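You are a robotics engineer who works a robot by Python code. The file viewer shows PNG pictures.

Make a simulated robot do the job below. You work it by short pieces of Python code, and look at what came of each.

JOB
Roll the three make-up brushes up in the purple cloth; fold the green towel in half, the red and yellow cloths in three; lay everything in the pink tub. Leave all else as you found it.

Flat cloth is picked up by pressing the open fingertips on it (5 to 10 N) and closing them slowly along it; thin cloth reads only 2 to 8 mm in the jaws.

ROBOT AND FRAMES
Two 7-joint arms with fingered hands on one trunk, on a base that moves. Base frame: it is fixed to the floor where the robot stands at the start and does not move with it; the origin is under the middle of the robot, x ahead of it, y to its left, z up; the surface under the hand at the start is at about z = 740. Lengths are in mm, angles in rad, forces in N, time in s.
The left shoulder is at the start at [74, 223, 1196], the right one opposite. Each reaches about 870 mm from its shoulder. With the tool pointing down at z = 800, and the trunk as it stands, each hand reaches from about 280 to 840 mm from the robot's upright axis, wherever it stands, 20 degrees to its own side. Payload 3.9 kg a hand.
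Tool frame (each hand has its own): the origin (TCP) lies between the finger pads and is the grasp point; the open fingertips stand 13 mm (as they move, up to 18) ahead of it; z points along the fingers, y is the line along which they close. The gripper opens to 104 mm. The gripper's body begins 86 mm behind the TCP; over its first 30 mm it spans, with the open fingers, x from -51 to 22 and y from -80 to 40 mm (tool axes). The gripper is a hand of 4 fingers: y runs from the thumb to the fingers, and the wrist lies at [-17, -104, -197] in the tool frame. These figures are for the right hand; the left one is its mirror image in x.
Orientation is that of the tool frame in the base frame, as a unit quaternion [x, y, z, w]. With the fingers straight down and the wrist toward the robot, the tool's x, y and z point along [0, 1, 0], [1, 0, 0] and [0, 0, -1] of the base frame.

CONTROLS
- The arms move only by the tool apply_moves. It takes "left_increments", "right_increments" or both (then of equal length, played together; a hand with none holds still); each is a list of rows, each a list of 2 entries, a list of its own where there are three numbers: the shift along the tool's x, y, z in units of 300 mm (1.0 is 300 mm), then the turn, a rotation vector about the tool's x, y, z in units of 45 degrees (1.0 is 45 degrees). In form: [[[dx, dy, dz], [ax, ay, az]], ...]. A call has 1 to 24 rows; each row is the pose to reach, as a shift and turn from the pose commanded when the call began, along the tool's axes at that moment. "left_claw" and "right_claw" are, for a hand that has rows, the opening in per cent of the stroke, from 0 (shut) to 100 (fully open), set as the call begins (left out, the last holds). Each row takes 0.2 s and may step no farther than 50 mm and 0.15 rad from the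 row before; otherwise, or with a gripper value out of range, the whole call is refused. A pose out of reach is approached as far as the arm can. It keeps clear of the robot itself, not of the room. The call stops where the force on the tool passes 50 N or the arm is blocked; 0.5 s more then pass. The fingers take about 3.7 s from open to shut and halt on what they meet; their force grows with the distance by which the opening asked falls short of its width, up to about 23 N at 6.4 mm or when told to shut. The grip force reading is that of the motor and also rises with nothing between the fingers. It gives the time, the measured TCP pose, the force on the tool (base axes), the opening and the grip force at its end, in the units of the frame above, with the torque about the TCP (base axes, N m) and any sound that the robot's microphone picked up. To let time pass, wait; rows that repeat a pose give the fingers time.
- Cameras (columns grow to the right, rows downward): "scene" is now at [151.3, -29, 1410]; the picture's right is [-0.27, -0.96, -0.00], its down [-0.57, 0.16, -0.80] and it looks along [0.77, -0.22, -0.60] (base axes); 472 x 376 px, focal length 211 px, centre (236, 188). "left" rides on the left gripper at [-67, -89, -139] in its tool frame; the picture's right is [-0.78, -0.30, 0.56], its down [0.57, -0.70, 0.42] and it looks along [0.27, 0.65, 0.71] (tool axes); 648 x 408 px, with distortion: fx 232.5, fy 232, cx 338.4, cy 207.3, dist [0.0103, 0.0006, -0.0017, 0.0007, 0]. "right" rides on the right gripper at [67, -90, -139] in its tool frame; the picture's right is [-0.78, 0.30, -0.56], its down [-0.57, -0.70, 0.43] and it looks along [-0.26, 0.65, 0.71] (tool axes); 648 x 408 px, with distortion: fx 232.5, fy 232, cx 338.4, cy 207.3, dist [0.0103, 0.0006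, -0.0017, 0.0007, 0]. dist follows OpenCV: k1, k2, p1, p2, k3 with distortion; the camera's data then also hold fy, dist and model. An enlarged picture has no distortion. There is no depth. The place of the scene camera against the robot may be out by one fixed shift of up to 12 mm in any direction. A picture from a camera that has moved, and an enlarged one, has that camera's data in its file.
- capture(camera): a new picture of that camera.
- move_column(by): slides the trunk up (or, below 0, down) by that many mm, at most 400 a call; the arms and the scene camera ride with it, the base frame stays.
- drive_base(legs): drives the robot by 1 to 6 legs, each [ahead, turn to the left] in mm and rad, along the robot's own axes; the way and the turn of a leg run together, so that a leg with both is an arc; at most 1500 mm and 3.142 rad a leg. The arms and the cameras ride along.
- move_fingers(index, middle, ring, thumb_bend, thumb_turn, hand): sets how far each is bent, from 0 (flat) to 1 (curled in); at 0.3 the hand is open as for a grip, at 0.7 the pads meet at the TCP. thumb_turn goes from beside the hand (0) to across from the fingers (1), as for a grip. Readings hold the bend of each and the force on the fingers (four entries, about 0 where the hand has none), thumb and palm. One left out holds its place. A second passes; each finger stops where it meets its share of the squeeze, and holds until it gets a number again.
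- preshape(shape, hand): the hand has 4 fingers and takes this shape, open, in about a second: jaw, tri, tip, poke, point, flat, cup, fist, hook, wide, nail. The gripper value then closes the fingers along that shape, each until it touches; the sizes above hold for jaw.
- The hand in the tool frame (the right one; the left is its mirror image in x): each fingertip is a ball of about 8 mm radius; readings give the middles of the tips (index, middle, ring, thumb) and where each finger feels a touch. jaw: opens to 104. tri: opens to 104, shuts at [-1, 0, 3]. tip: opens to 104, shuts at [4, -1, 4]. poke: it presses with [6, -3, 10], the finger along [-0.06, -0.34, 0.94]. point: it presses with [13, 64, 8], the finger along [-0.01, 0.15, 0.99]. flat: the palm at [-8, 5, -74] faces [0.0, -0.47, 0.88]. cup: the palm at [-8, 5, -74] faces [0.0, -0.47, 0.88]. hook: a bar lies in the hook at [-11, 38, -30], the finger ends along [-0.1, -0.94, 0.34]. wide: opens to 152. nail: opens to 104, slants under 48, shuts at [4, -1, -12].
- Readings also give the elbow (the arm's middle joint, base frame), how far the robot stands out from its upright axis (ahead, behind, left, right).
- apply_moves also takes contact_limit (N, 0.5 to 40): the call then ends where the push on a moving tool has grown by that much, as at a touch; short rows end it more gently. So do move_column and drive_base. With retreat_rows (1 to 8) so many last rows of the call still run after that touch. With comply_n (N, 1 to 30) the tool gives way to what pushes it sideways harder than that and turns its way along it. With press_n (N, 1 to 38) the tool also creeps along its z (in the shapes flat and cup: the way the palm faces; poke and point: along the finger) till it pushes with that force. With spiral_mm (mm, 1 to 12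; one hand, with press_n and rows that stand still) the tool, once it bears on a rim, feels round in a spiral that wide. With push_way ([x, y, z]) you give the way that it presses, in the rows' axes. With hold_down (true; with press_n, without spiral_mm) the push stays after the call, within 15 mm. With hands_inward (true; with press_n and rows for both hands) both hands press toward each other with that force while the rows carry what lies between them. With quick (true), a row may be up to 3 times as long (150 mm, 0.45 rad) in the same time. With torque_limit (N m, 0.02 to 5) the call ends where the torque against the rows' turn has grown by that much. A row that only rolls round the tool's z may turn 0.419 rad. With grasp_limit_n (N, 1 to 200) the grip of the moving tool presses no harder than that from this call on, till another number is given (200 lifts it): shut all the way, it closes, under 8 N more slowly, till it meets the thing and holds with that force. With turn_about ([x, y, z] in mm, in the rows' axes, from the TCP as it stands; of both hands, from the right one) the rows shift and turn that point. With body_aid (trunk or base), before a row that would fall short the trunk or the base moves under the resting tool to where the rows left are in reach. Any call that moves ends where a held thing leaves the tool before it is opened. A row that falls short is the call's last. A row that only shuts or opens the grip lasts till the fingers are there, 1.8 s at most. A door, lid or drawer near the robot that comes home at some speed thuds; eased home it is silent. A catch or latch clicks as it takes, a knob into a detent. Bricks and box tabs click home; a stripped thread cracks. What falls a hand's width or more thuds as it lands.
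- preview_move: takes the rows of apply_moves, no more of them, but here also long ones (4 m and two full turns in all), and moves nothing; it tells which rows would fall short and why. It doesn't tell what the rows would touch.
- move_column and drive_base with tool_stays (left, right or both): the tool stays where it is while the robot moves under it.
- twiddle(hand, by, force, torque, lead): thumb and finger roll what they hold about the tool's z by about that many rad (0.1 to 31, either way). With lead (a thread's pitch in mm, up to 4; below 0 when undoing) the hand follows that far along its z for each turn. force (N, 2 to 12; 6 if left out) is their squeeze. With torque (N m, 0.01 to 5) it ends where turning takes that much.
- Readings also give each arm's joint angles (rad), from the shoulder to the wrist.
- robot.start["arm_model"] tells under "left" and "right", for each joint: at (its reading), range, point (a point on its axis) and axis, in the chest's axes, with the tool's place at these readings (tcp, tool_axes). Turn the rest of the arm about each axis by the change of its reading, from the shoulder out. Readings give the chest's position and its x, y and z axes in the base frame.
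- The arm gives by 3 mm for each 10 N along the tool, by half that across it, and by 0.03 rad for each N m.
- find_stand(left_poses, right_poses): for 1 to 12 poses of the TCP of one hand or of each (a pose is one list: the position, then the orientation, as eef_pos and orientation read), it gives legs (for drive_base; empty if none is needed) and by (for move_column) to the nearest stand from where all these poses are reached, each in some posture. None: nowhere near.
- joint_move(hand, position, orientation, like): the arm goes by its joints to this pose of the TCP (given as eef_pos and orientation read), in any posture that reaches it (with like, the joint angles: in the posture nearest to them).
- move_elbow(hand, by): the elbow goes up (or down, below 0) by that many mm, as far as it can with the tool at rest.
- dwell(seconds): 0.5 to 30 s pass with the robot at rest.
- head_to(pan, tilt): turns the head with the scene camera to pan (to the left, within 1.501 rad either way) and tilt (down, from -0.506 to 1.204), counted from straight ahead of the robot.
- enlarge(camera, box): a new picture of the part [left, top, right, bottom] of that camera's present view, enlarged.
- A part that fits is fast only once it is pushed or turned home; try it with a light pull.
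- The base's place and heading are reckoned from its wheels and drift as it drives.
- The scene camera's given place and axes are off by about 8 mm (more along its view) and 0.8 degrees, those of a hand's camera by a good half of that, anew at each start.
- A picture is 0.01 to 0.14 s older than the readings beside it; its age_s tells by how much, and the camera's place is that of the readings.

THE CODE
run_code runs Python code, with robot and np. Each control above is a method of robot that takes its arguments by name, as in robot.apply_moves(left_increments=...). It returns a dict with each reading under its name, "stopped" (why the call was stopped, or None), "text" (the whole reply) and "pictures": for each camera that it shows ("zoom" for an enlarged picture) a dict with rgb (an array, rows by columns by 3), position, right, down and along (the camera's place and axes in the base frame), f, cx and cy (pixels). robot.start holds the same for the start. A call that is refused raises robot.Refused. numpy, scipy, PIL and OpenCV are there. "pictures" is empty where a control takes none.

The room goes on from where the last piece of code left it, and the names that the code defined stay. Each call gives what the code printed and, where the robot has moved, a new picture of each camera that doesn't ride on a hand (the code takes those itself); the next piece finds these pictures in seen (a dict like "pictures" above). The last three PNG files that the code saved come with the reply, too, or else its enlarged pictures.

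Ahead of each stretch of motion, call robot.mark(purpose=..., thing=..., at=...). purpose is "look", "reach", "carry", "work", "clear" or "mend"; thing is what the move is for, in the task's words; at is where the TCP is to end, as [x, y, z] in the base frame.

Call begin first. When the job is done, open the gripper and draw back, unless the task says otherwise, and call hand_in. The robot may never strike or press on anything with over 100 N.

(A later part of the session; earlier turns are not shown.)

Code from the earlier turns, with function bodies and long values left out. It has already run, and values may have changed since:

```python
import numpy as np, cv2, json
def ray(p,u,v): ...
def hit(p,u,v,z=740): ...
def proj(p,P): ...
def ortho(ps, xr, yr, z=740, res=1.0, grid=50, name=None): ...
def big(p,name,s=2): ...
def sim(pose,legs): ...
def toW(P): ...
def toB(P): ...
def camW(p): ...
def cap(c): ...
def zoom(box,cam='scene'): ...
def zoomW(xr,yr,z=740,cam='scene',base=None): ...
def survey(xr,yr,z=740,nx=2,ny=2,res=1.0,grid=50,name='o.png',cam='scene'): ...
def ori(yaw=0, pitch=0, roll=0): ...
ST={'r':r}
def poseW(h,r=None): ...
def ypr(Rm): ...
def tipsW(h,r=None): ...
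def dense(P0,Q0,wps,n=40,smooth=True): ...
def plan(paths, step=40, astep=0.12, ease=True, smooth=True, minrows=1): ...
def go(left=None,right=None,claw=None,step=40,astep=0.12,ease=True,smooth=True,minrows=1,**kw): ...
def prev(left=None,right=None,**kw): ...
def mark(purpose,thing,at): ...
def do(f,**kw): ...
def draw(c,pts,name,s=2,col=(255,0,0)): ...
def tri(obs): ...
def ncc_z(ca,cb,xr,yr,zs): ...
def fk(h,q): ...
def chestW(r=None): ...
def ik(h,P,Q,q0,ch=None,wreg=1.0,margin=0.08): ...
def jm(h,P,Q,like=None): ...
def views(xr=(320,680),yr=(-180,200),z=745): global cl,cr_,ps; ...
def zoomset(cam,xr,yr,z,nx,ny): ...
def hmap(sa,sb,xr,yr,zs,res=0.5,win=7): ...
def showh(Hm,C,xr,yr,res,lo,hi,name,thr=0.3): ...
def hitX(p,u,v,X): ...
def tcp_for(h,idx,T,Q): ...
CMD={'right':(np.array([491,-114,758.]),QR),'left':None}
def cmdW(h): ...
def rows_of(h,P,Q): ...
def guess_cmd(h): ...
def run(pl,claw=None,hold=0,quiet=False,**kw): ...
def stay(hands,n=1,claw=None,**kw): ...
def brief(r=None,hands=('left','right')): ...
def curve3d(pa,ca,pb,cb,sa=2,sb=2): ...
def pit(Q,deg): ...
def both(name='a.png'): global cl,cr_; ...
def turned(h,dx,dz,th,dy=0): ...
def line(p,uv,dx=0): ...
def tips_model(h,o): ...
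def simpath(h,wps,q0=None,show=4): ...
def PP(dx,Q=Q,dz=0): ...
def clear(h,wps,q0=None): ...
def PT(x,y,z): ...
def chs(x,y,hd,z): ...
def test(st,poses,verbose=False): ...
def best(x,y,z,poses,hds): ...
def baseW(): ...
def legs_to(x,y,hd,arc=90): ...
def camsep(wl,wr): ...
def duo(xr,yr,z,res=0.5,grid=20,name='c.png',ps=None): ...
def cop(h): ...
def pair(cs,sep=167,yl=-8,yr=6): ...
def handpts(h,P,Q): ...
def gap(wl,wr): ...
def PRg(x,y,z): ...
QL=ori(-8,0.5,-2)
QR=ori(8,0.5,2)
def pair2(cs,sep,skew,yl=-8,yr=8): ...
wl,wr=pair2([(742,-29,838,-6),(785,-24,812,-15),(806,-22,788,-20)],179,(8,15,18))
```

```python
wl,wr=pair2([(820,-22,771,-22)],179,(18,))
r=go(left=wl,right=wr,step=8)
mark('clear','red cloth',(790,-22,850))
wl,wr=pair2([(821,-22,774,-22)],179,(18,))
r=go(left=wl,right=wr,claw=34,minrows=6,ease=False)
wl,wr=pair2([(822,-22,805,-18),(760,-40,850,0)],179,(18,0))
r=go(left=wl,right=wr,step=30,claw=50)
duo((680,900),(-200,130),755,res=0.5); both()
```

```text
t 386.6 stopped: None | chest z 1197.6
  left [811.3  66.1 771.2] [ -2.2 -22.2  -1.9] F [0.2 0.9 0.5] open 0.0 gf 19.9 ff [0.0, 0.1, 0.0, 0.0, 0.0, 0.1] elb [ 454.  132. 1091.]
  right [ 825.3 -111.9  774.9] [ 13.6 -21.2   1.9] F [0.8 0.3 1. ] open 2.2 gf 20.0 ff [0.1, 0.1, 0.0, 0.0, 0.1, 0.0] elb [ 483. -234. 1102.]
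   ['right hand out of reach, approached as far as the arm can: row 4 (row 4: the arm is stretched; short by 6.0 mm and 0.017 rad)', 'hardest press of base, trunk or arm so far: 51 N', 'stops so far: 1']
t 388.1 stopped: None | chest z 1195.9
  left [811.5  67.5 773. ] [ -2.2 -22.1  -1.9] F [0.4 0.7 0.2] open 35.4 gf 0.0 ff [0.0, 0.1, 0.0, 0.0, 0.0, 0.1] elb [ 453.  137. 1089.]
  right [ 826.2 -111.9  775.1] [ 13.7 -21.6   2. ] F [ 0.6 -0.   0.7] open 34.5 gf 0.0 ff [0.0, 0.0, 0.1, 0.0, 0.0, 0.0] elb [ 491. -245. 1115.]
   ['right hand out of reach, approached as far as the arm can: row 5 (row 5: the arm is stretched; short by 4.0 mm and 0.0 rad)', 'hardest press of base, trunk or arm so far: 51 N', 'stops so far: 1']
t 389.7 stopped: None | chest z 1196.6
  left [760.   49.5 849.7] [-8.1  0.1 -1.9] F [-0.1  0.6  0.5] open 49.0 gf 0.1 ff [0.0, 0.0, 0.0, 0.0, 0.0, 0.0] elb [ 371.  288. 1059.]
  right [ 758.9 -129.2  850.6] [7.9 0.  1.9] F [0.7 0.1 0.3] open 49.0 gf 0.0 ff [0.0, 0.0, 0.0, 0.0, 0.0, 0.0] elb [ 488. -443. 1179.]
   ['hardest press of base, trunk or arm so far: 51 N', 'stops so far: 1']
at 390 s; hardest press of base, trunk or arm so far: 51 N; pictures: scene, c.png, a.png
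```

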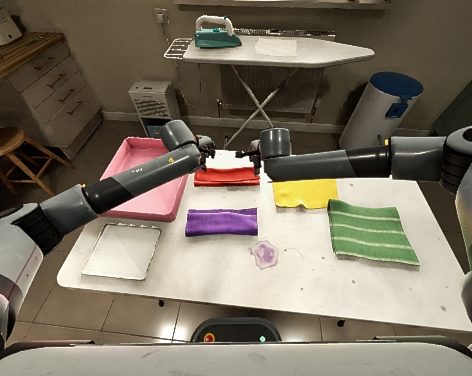

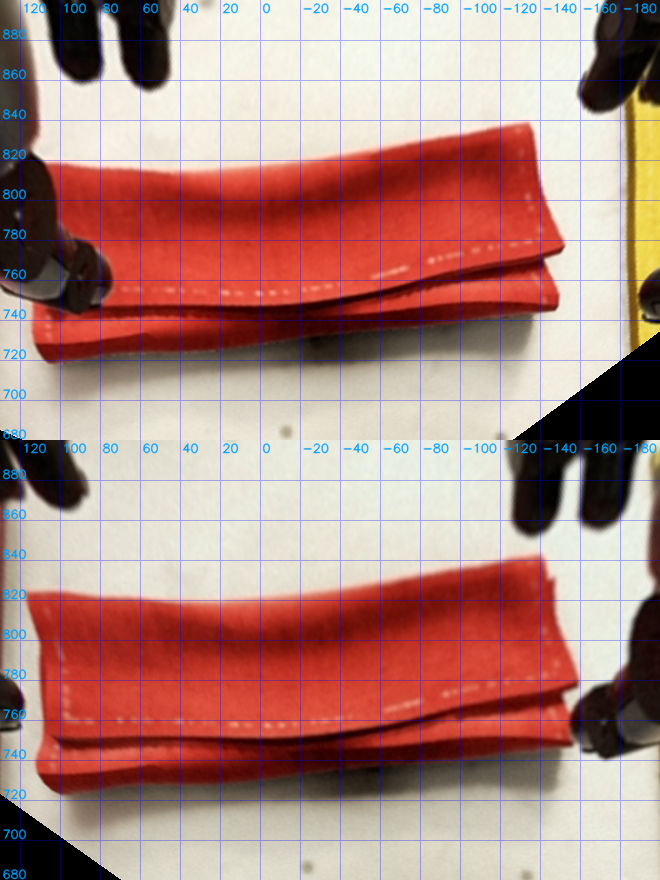

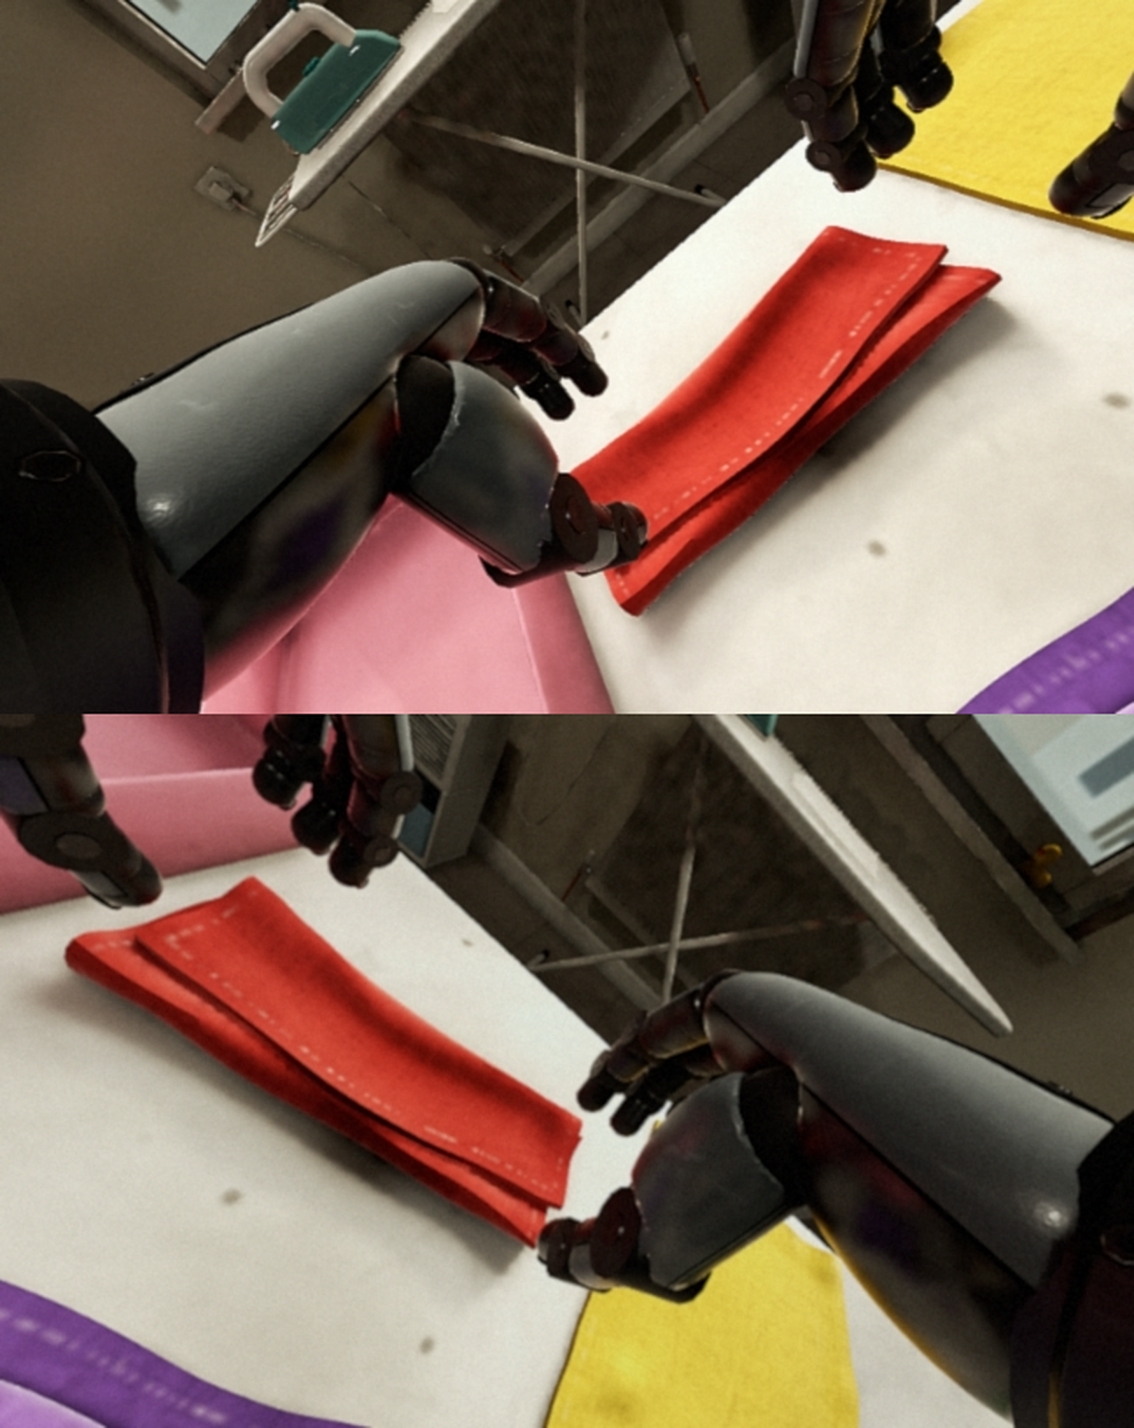

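```python
mark('reach','yellow cloth',(750,-260,850))
r=do('drive_base',legs=[[0,float(np.radians(-19.5))]]); brief(); b=baseW(); print(b[:2].round(),np.degrees(b[2]).round(1))
CMD['left']=CMD['right']=None
duo((620,950),(-470,-150),745,res=0.55); both()
print(np.round(ST['r']['right_joint angles'],2),np.round(ST['r']['left_joint angles'],2))
```

```text
t 391.5 stopped: None | chest z 1196.4
  left [ 777.  -168.4  850.1] [-27.1   0.1  -2.1] F [0.2 0.5 0.2] open 49.0 gf 0.0 ff [0.0, 0.1, 0.1, 0.1, 0.1, 0.0] elb [ 487.  184. 1059.]
  right [ 718.1 -337.1  849.7] [-11.1  -0.2   1.9] F [ 0.4 -0.3  1.3] open 49.0 gf 0.0 ff [0.1, 0.0, 0.0, 0.0, 0.1, 0.0] elb [ 361. -545. 1179.]
   ['hardest press of base, trunk or arm so far: 51 N', 'stops so far: 1']
[ 125. -112.] -14.3
[ 1.3   0.86 -1.7   1.72  0.66 -0.87  1.56] [ 0.78  0.75 -1.    1.64  0.61 -1.    0.86]
at 392 s; hardest press of base, trunk or arm so far: 51 N; pictures: scene, c.png, a.png
```

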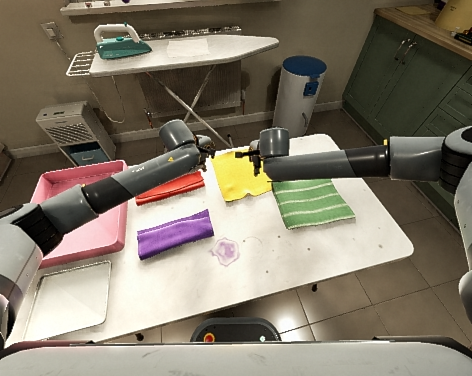

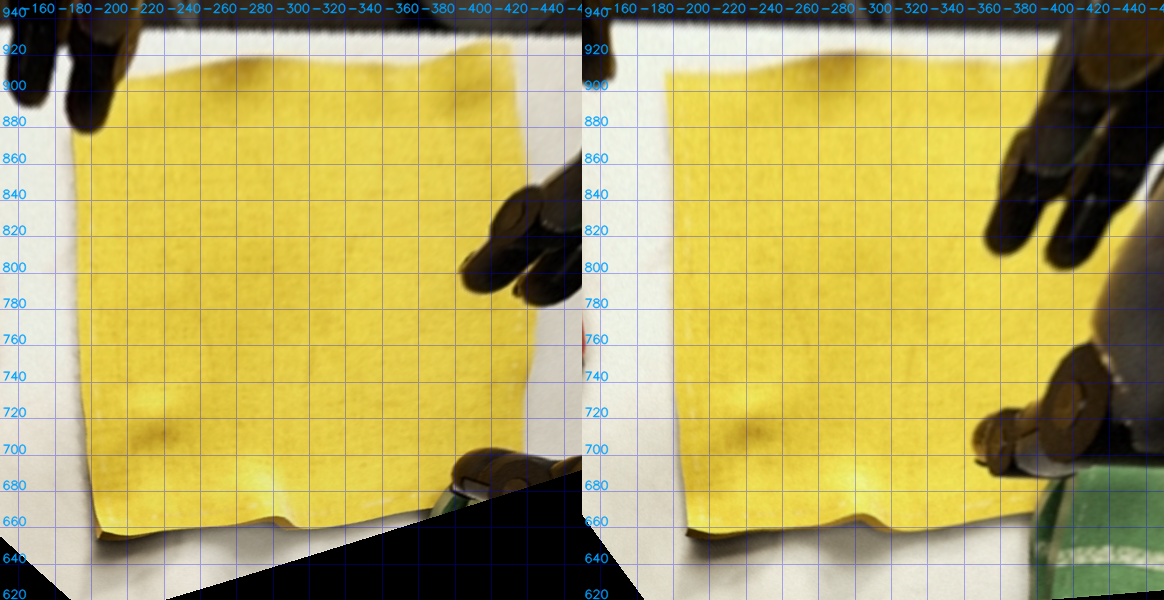

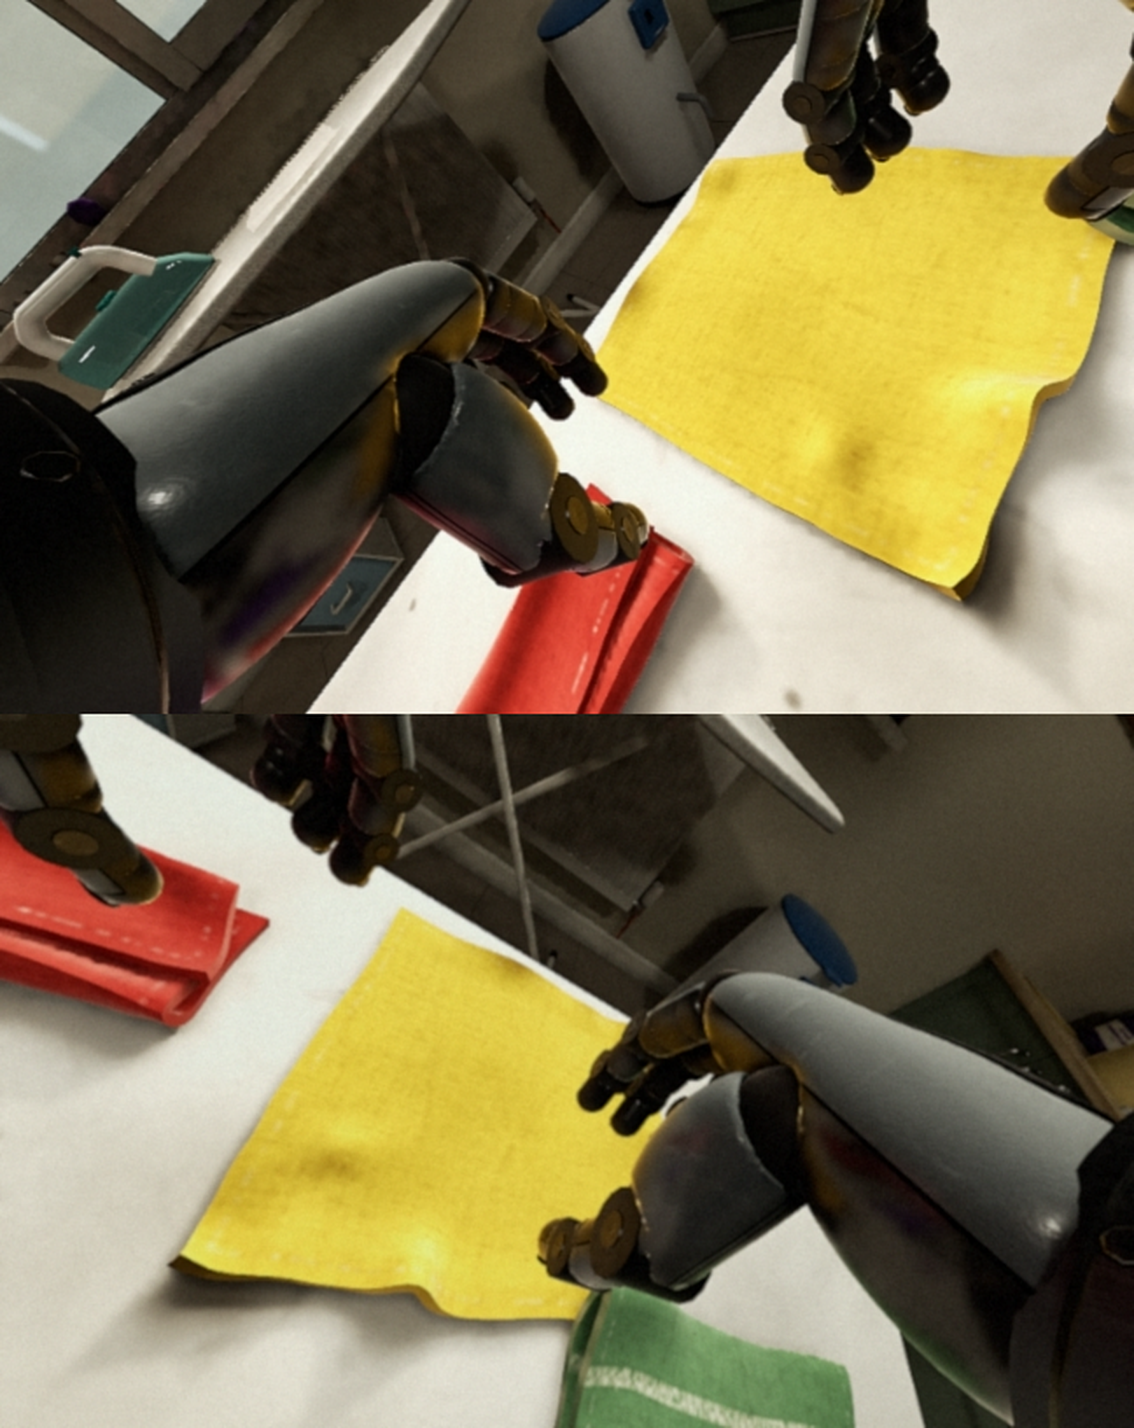

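```python
QL=ori(-5,0.5,-2); QR=ori(11,0.5,2)
wl=[((760,-215,805),ori(-12,0,-2)),((755,-231,775),QL),((755,-231,761),QL)]
wr=[((755,-388,805),ori(4,0,2)),((768,-403,775),QR),((768,-403,761),QR)]
clear('left',wl); clear('right',wr); gap(wl,wr)
mark('reach','yellow cloth',(761,-317,755))
r=go(left=wl,right=wr,claw=44,step=25)
if not r['stopped']:
    r=stay(('left','right'),7,press_n=8)
    print(np.round(tipsW('left'),1).tolist(),np.round(tipsW('right'),1).tolist())
    duo((630,850),(-470,-160),745,res=0.5)
```

```text
left lowest wrist [ 651. -198.  956.] last wrist [ 651. -198.  956.] max err 0.0 q [ 0.75  0.4  -1.11  1.32  0.22 -1.12  1.37] elb [ 471.   96. 1008.]
right lowest wrist [ 668. -447.  956.] last wrist [ 668. -447.  956.] max err 0.0 q [ 1.28  0.7  -1.91  1.21  1.05 -0.26  0.91] elb [ 382. -512. 1151.]
gap min [26.9  0.   0. ] end [26.9  0.   0. ]
t 393.5 stopped: None | chest z 1196.3
  left [ 755.1 -230.9  760.9] [-4.9  0.4 -1.9] F [0.4 0.5 0.4] open 44.7 gf 0.1 ff [0.1, 0.0, 0.1, 0.0, 0.0, 0.1] elb [ 469.   94. 1006.]
  right [ 768.2 -402.9  761.2] [10.8  0.4  1.8] F [ 0.9 -0.5  1.1] open 44.1 gf 0.2 ff [0.1, 0.0, 0.0, 0.0, 0.0, 0.0] elb [ 382. -513. 1150.]
   ['hardest press of base, trunk or arm so far: 51 N', 'stops so far: 1']
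t 395.4 stopped: None | chest z 1196.3
  left [ 754.7 -231.4  754.2] [-5.   0.7 -1.9] F [0.8 2.5 9. ] open 42.0 gf 0.0 ff [0.1, 0.1, 0.1, 0.1, 0.1, 0.0] elb [ 466.   91. 1003.]
  right [ 768.4 -402.4  756.4] [10.7  0.7  1.7] F [ 0.2 -0.9  8.5] open 44.5 gf 0.0 ff [0.1, 0.1, 0.0, 0.0, 0.1, 0.0] elb [ 382. -510. 1144.]
   ['hardest press of base, trunk or arm so far: 51 N', 'stops so far: 1']
[[784.3, -243.3, 751.2], [785.3, -223.1, 750.9], [786.9, -201.9, 753.2], [725.0, -229.0, 750.6]] [[796.2, -387.9, 753.1], [798.9, -407.6, 753.6], [803.8, -427.5, 755.5], [737.8, -408.0, 753.1]]
at 395 s; hardest press of base, trunk or arm so far: 51 N; pictures: scene, c.png
```

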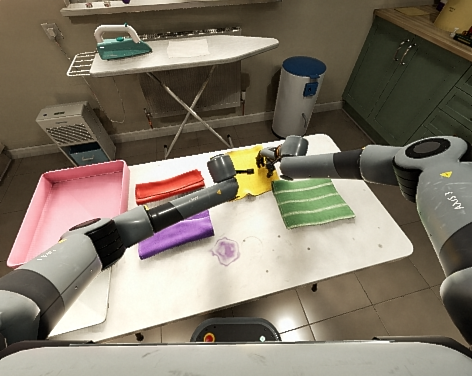

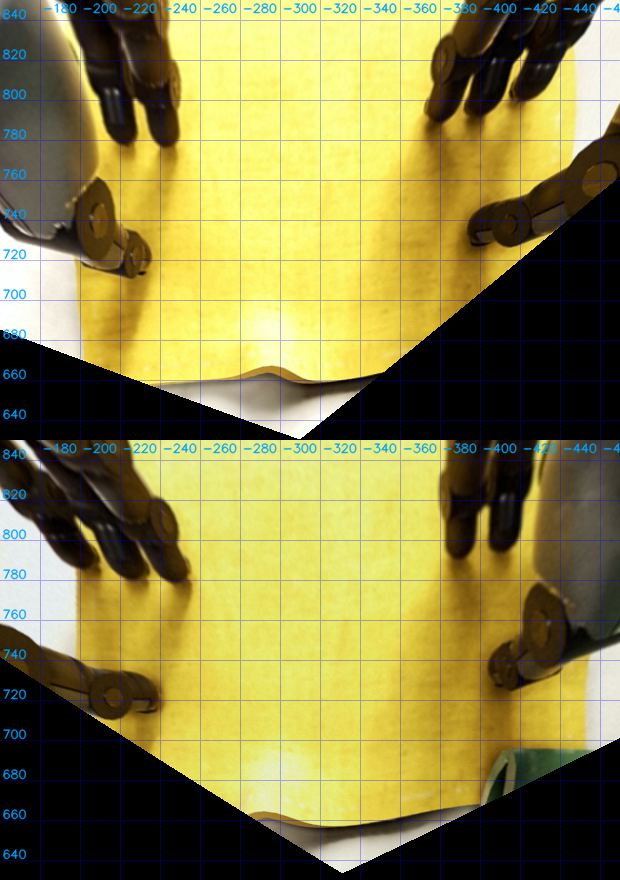

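```python
mark('work','yellow cloth',(761,-317,755))
r=stay(('left','right'),4,claw=24,press_n=8,grasp_limit_n=20)
both(); duo((650,940),(-470,-160),748,res=0.5)
```

```text
t 397.5 stopped: None | chest z 1196.2
  left [ 755.4 -232.4  752.9] [-5.   0.8 -2. ] F [1.2 0.3 9.5] open 15.6 gf 1.1 ff [0.0, 0.1, 0.0, 0.0, 0.0, 0.1] elb [ 466.   90. 1003.]
  right [ 769.1 -401.7  755.9] [11.   0.7  1.7] F [ 1.7 -0.2  8.4] open 17.8 gf 0.4 ff [0.1, 0.0, 0.0, 0.0, 0.1, 0.0] elb [ 382. -508. 1143.]
   ['hardest press of base, trunk or arm so far: 51 N', 'stops so far: 1']
at 398 s; hardest press of base, trunk or arm so far: 51 N; pictures: scene, a.png, c.png
```

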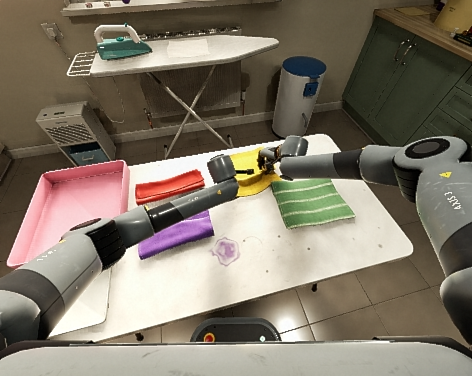

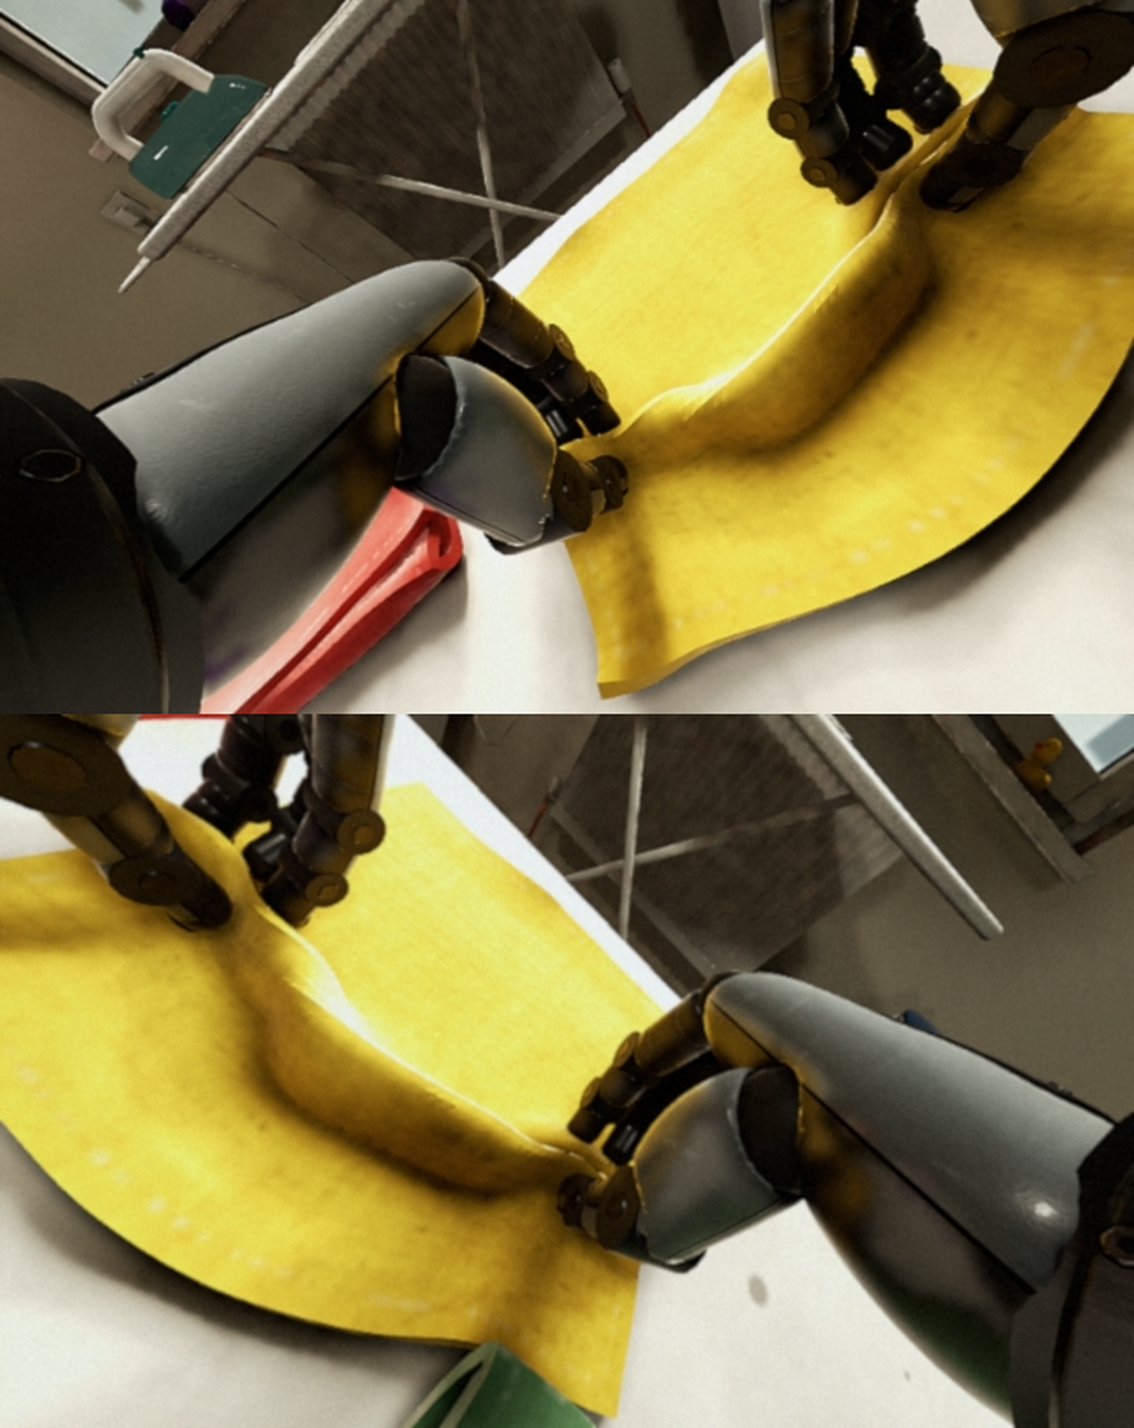

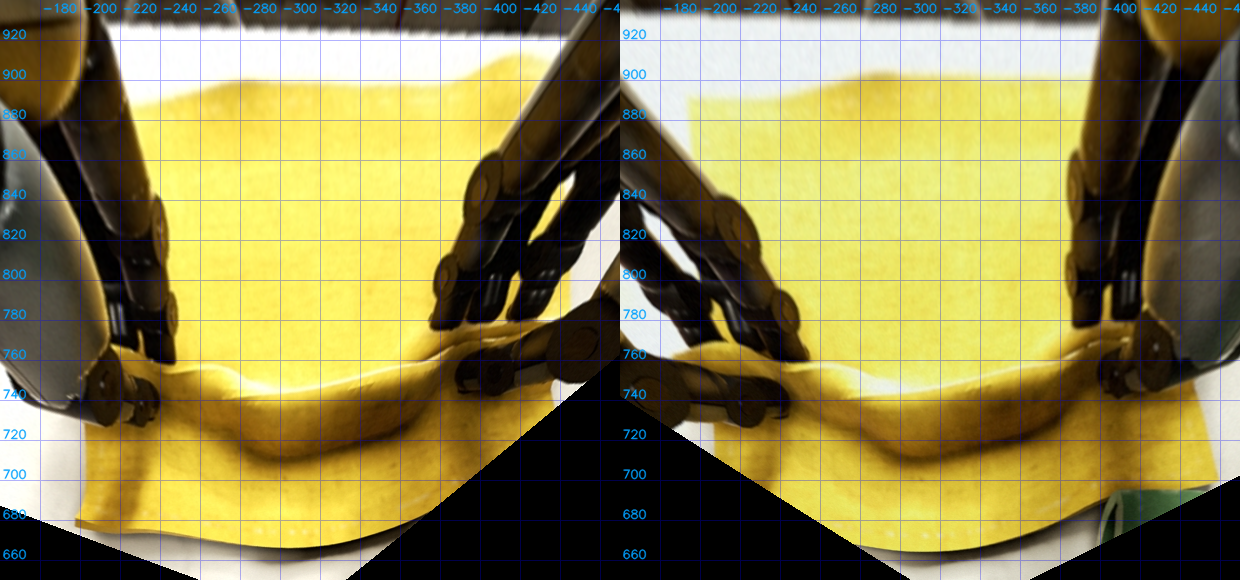

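```python
r=stay(('left','right'),5,claw=0,press_n=7,grasp_limit_n=20)
CMD['left']=CMD['right']=None
r=go(left=[((752,-232,788),QL)],right=[((765,-402,790),QR)],step=10)
both()
```

```text
t 399.3 stopped: None | chest z 1196.2
  left [ 755.  -232.8  753.6] [-5.   0.9 -2. ] F [1.5 0.3 7.7] open 5.8 gf 20.1 ff [0.1, 0.0, 0.0, 0.0, 0.0, 0.0] elb [ 466.   90. 1003.]
  right [ 768.8 -401.5  755.6] [11.   0.7  1.7] F [1.5 0.1 8.3] open 11.1 gf 20.0 ff [0.0, 0.0, 0.0, 0.1, 0.0, 0.0] elb [ 382. -509. 1143.]
   ['hardest press of base, trunk or arm so far: 51 N', 'stops so far: 1']
t 400.9 stopped: None | chest z 1196.3
  left [ 752.2 -230.9  782.6] [-4.9  0.4 -1.9] F [0.6 0.1 0.1] open 0.2 gf 19.6 ff [0.1, 0.0, 0.0, 0.0, 0.0, 0.1] elb [ 471.   99. 1007.]
  right [ 764.9 -403.1  785. ] [11.   0.4  2.2] F [0.9 0.1 0.9] open 9.3 gf 20.3 ff [0.0, 0.1, 0.0, 0.0, 0.1, 0.0] elb [ 376. -524. 1166.]
   ['hardest press of base, trunk or arm so far: 51 N', 'stops so far: 1']
at 401 s; hardest press of base, trunk or arm so far: 51 N; pictures: scene, a.png
```

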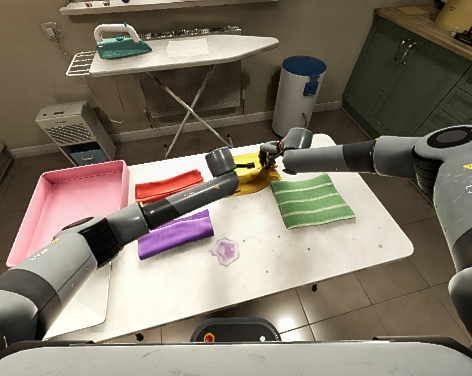

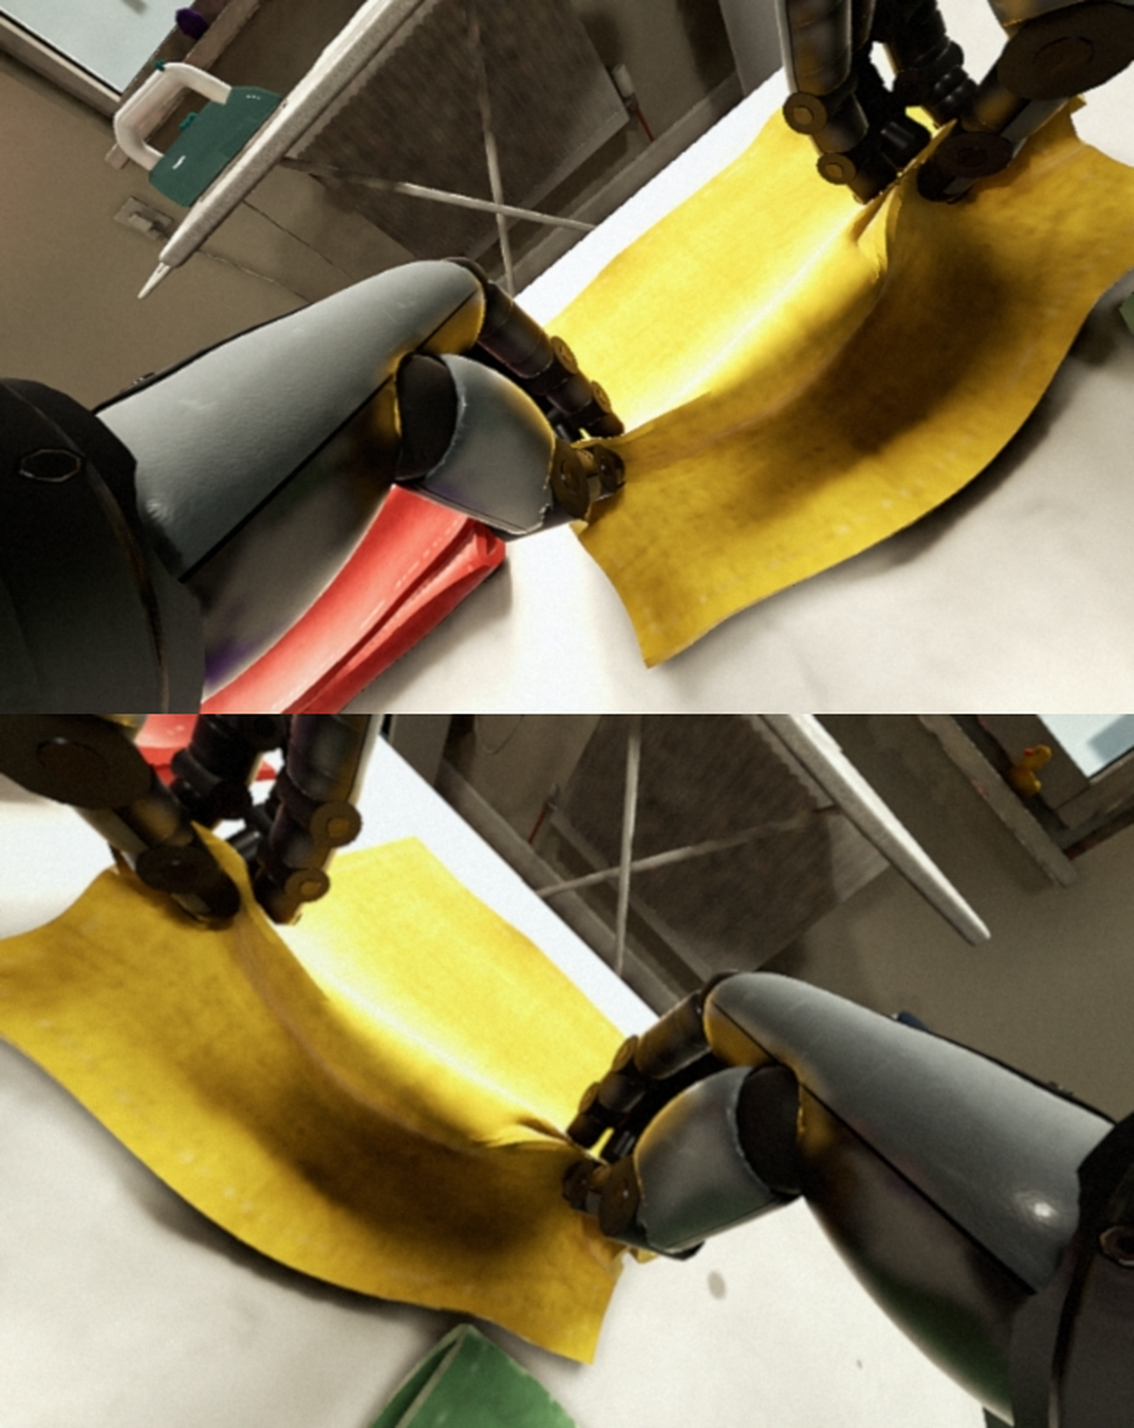

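```python
wl,wr=pair2([(745,-316,820,0),(715,-314,843,0)],170,(11,8))
clear('left',wl); clear('right',wr); gap(wl,wr)
r=go(left=wl,right=wr,step=16)
duo((640,900),(-480,-150),744,res=0.55); both()
```

```text
left lowest wrist [ 638. -200. 1015.] last wrist [ 609. -196. 1039.] max err 0.0 q [ 0.71  0.48 -1.02  1.68  0.24 -1.4   1.33] elb [ 470.  123. 1010.]
right lowest wrist [ 653. -445. 1016.] last wrist [ 621. -442. 1039.] max err 0.0 q [ 1.36  1.   -1.82  1.65  0.9  -0.44  1.03] elb [ 338. -568. 1205.]
gap min [24.  0.  0.] end [24.  0.  0.]
t 402.7 stopped: None | chest z 1197.7
  left [ 711.4 -228.4  843.5] [-5.3 -0.2 -2. ] F [0.5 0.5 0. ] open 0.2 gf 19.9 ff [0.0, 0.0, 0.1, 0.0, 0.0, 0.0] elb [ 471.  124. 1013.]
  right [ 718.4 -399.3  843.4] [10.5 -0.2  2. ] F [ 0.6 -0.2  0.7] open 9.3 gf 20.1 ff [0.0, 0.0, 0.1, 0.0, 0.0, 0.0] elb [ 339. -567. 1209.]
   ['hardest press of base, trunk or arm so far: 51 N', 'stops so far: 1']
at 404 s; hardest press of base, trunk or arm so far: 51 N; pictures: scene, c.png, a.png
```

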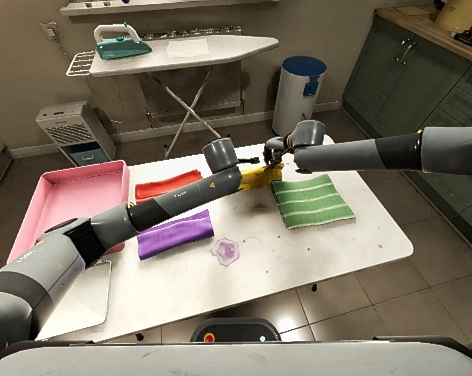

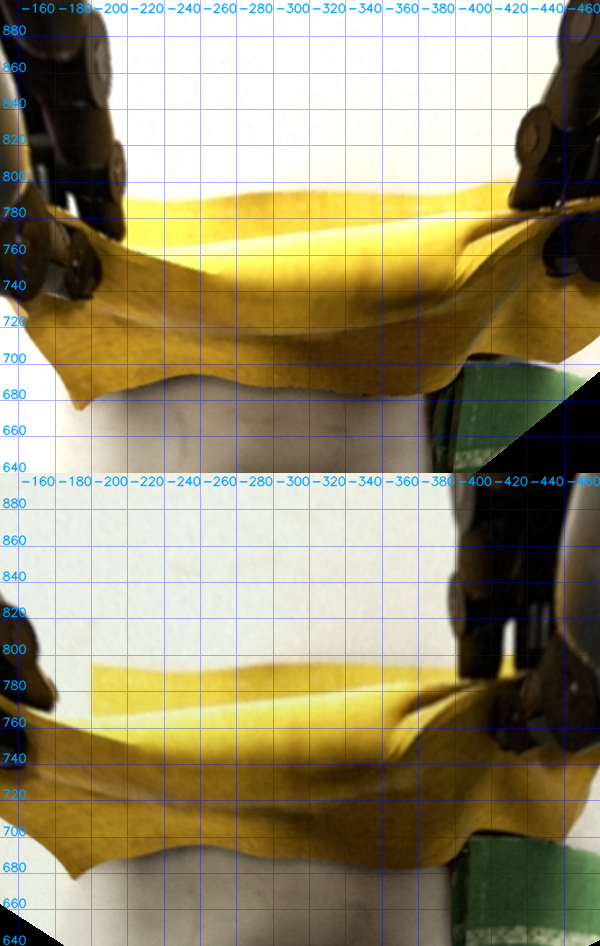

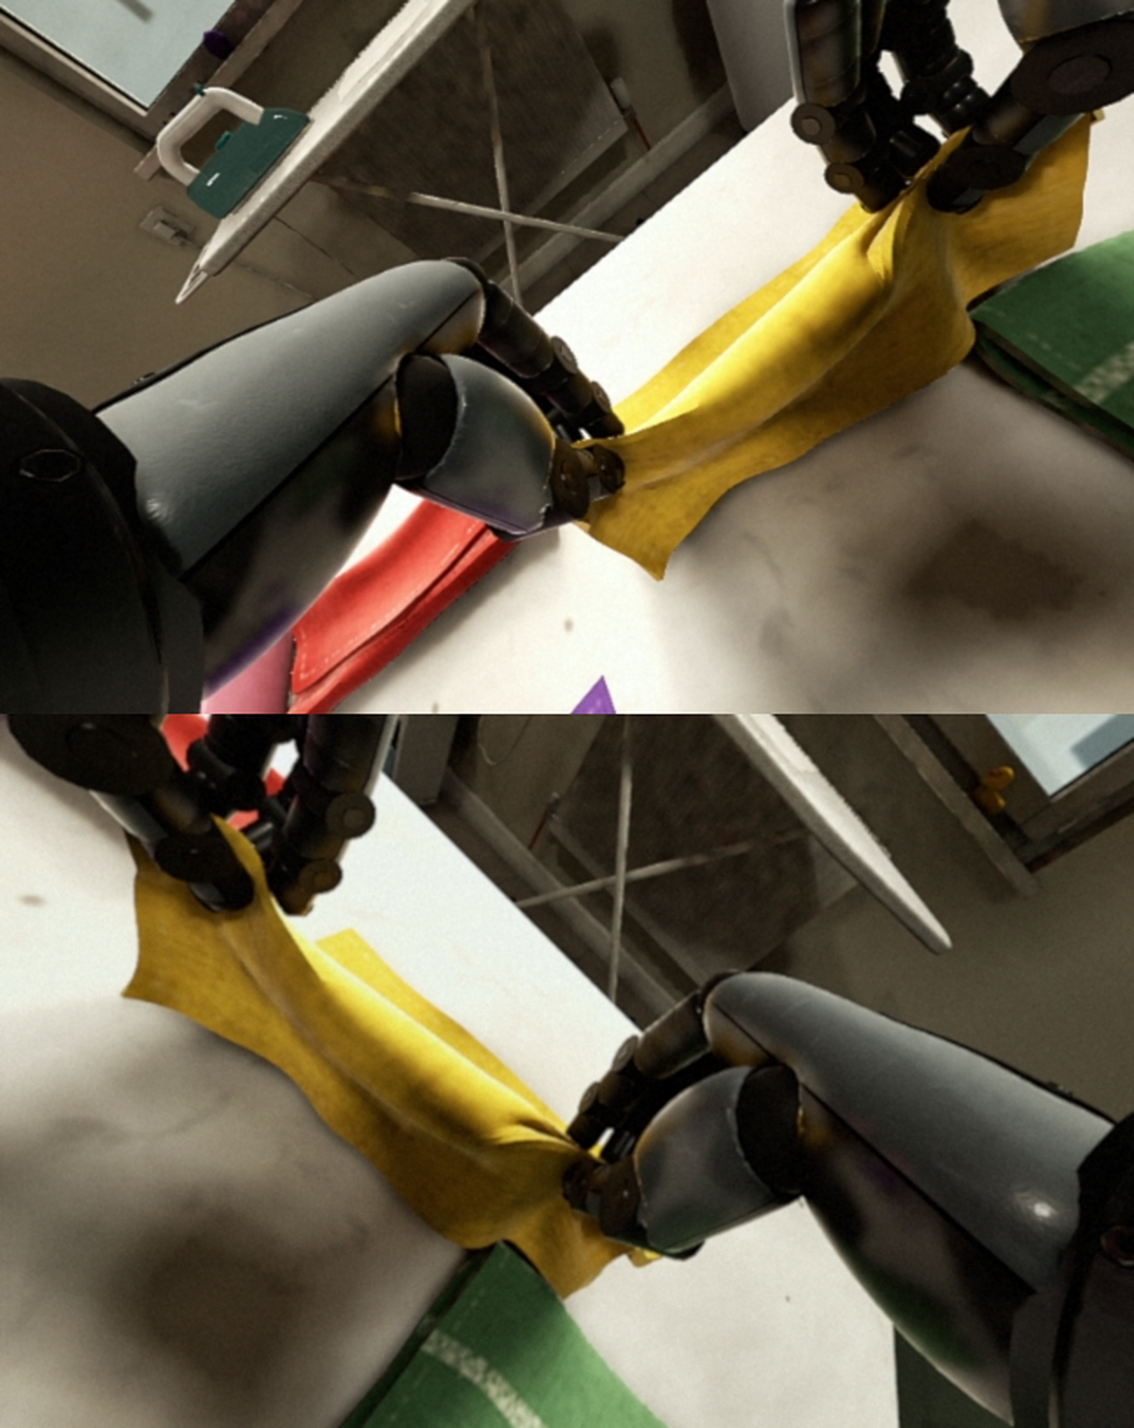

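```python
wl,wr=pair2([(745,-315,835,-3),(782,-316,808,-8),(797,-317,783,-10)],175,(7,6,6))
clear('left',wl); clear('right',wr); gap(wl,wr)
r=go(left=wl,right=wr,step=14)
duo((660,880),(-480,-150),752,res=0.5); both()
```

```text
left lowest wrist [ 728. -198.  994.] last wrist [ 728. -198.  994.] max err 0.0 q [ 0.9   0.32 -1.    1.08  0.53 -1.14  1.08] elb [ 493.   58. 1039.]
right lowest wrist [ 736. -440.  994.] last wrist [ 736. -440.  994.] max err 0.0 q [ 1.28  0.45 -1.63  0.78  1.65 -0.65  0.18] elb [ 413. -449. 1135.]
gap min [22.9  0.   0. ] end [22.9  0.   0. ]
t 410.2 stopped: None | chest z 1197.7
  left [ 793.7 -229.9  783.4] [-6.2 -9.8 -2.1] F [ 0.5 -0.   0.1] open 0.0 gf 20.5 ff [0.0, 0.0, 0.0, 0.0, 0.0, 0.1] elb [ 492.   58. 1037.]
  right [ 800.3 -403.7  782.3] [10.1 -9.9  2.1] F [0.5 0.3 0.8] open 8.9 gf 20.2 ff [0.1, 0.1, 0.0, 0.0, 0.0, 0.1] elb [ 416. -446. 1140.]
   ['hardest press of base, trunk or arm so far: 51 N', 'stops so far: 1']
at 410 s; hardest press of base, trunk or arm so far: 51 N; pictures: scene, c.png, a.png
```

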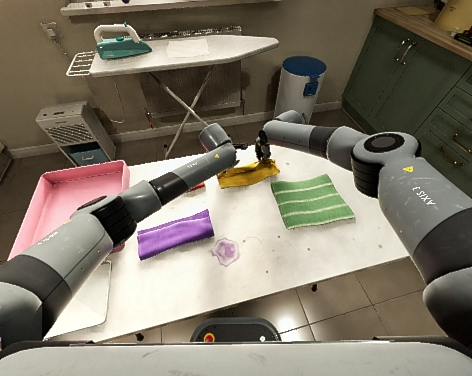

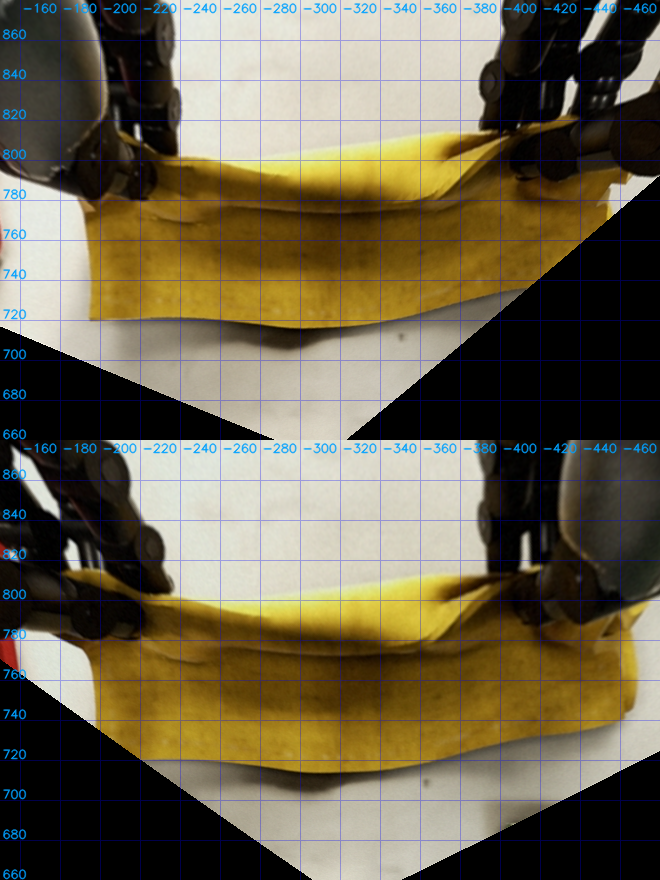

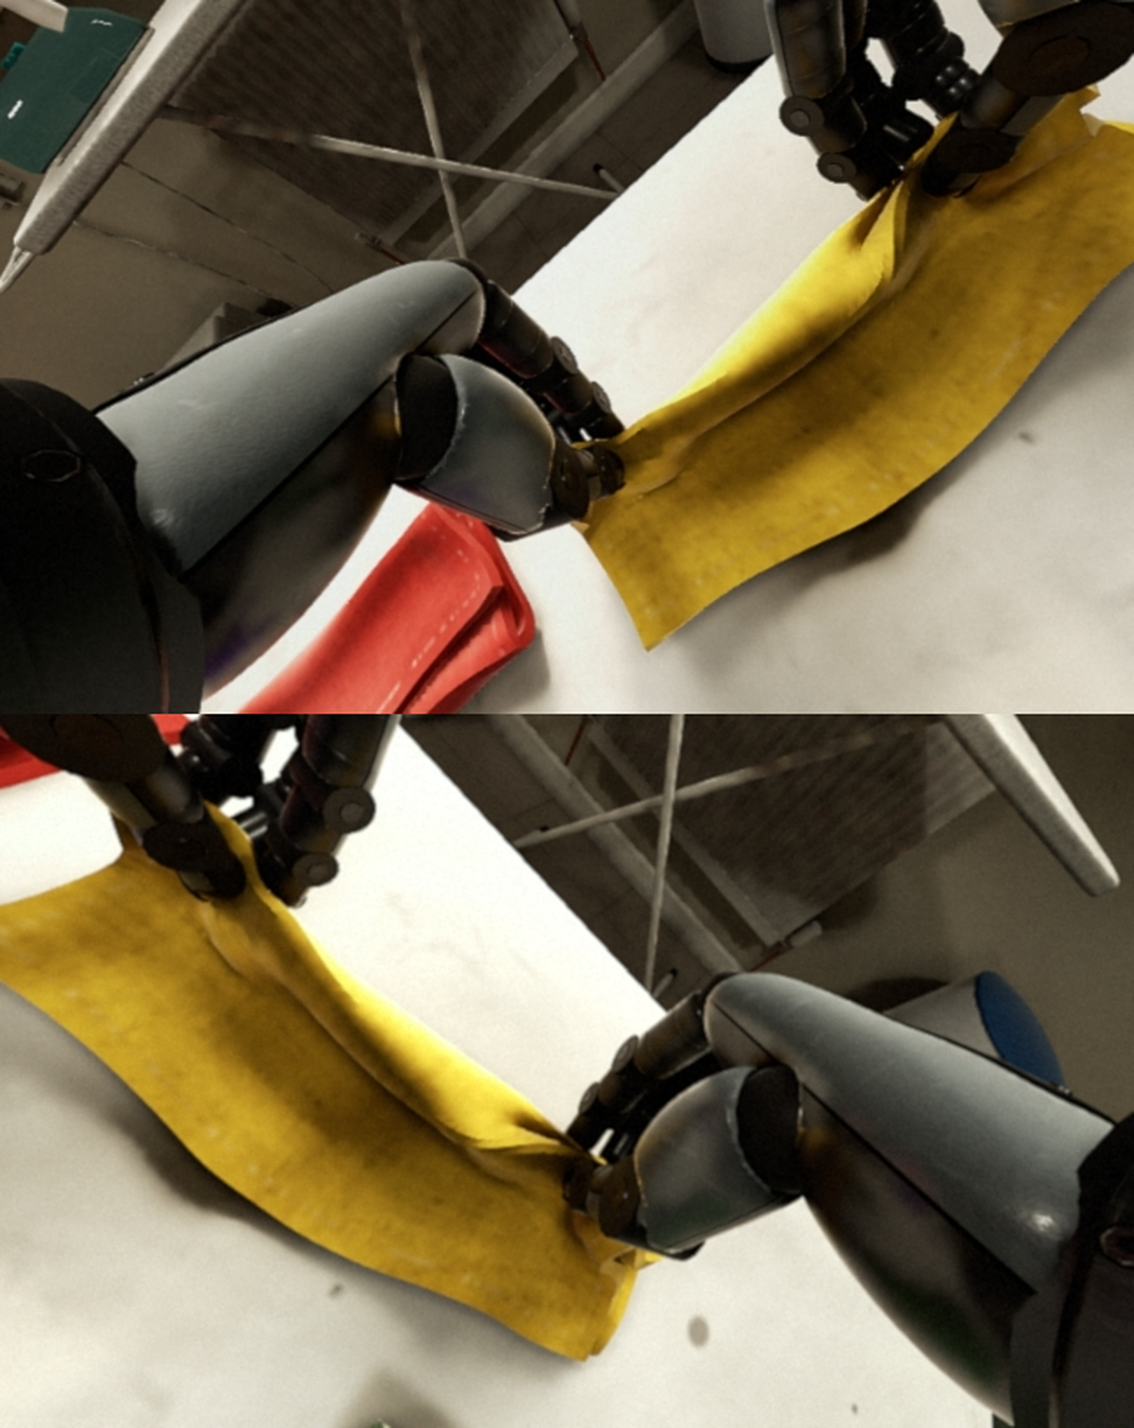

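```python
wl,wr=pair2([(804,-317,772,-10)],175,(6,))
r=go(left=wl,right=wr,step=8)
mark('clear','yellow cloth',(760,-330,850))
wl,wr=pair2([(809,-317,774,-10)],175,(6,))
r=go(left=wl,right=wr,claw=38,minrows=6,ease=False)
wl,wr=pair2([(808,-317,805,-8),(755,-335,850,0)],175,(6,0))
r=go(left=wl,right=wr,step=30,claw=50)
duo((660,880),(-480,-150),755,res=0.5); both()
```

```text
t 411.1 stopped: None | chest z 1197.7
  left [ 800.7 -230.1  772.1] [ -6.2 -10.3  -2.1] F [-0.2 -0.1  0.6] open 0.0 gf 19.7 ff [0.0, 0.0, 0.0, 0.0, 0.0, 0.1] elb [ 492.   47. 1039.]
  right [ 806.8 -404.1  772.4] [10.1 -9.9  2. ] F [0.5 0.3 1.5] open 8.9 gf 20.2 ff [0.0, 0.0, 0.0, 0.0, 0.0, 0.0] elb [ 420. -418. 1123.]
   ['hardest press of base, trunk or arm so far: 51 N', 'stops so far: 1']
t 412.9 stopped: None | chest z 1196.7
  left [ 806.8 -228.2  774.1] [-5.7 -9.8 -2.1] F [0.3 0.4 0.2] open 38.0 gf 0.0 ff [0.0, 0.1, 0.0, 0.1, 0.0, 0.0] elb [ 495.   48. 1042.]
  right [ 810.6 -404.1  773.9] [ 10.1 -10.3   2.1] F [ 0.2 -0.8  0.9] open 37.7 gf 0.0 ff [0.0, 0.0, 0.1, 0.0, 0.0, 0.0] elb [ 420. -395. 1109.]
   ['hardest press of base, trunk or arm so far: 51 N', 'stops so far: 1']
t 414.4 stopped: None | chest z 1197.1
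  left [ 754.8 -248.2  849.7] [-7.9  0.1 -1.7] F [0.2 0.6 0.2] open 49.0 gf 0.0 ff [0.0, 0.0, 0.0, 0.0, 0.1, 0.0] elb [ 487.   94. 1028.]
  right [ 755.9 -422.1  849.9] [7.8 0.4 1.9] F [ 0.5 -0.7  0.8] open 49.4 gf 0.1 ff [0.0, 0.1, 0.0, 0.0, 0.1, 0.0] elb [ 337. -562. 1161.]
   ['hardest press of base, trunk or arm so far: 51 N', 'stops so far: 1']
at 414 s; hardest press of base, trunk or arm so far: 51 N; pictures: scene, c.png, a.png
```

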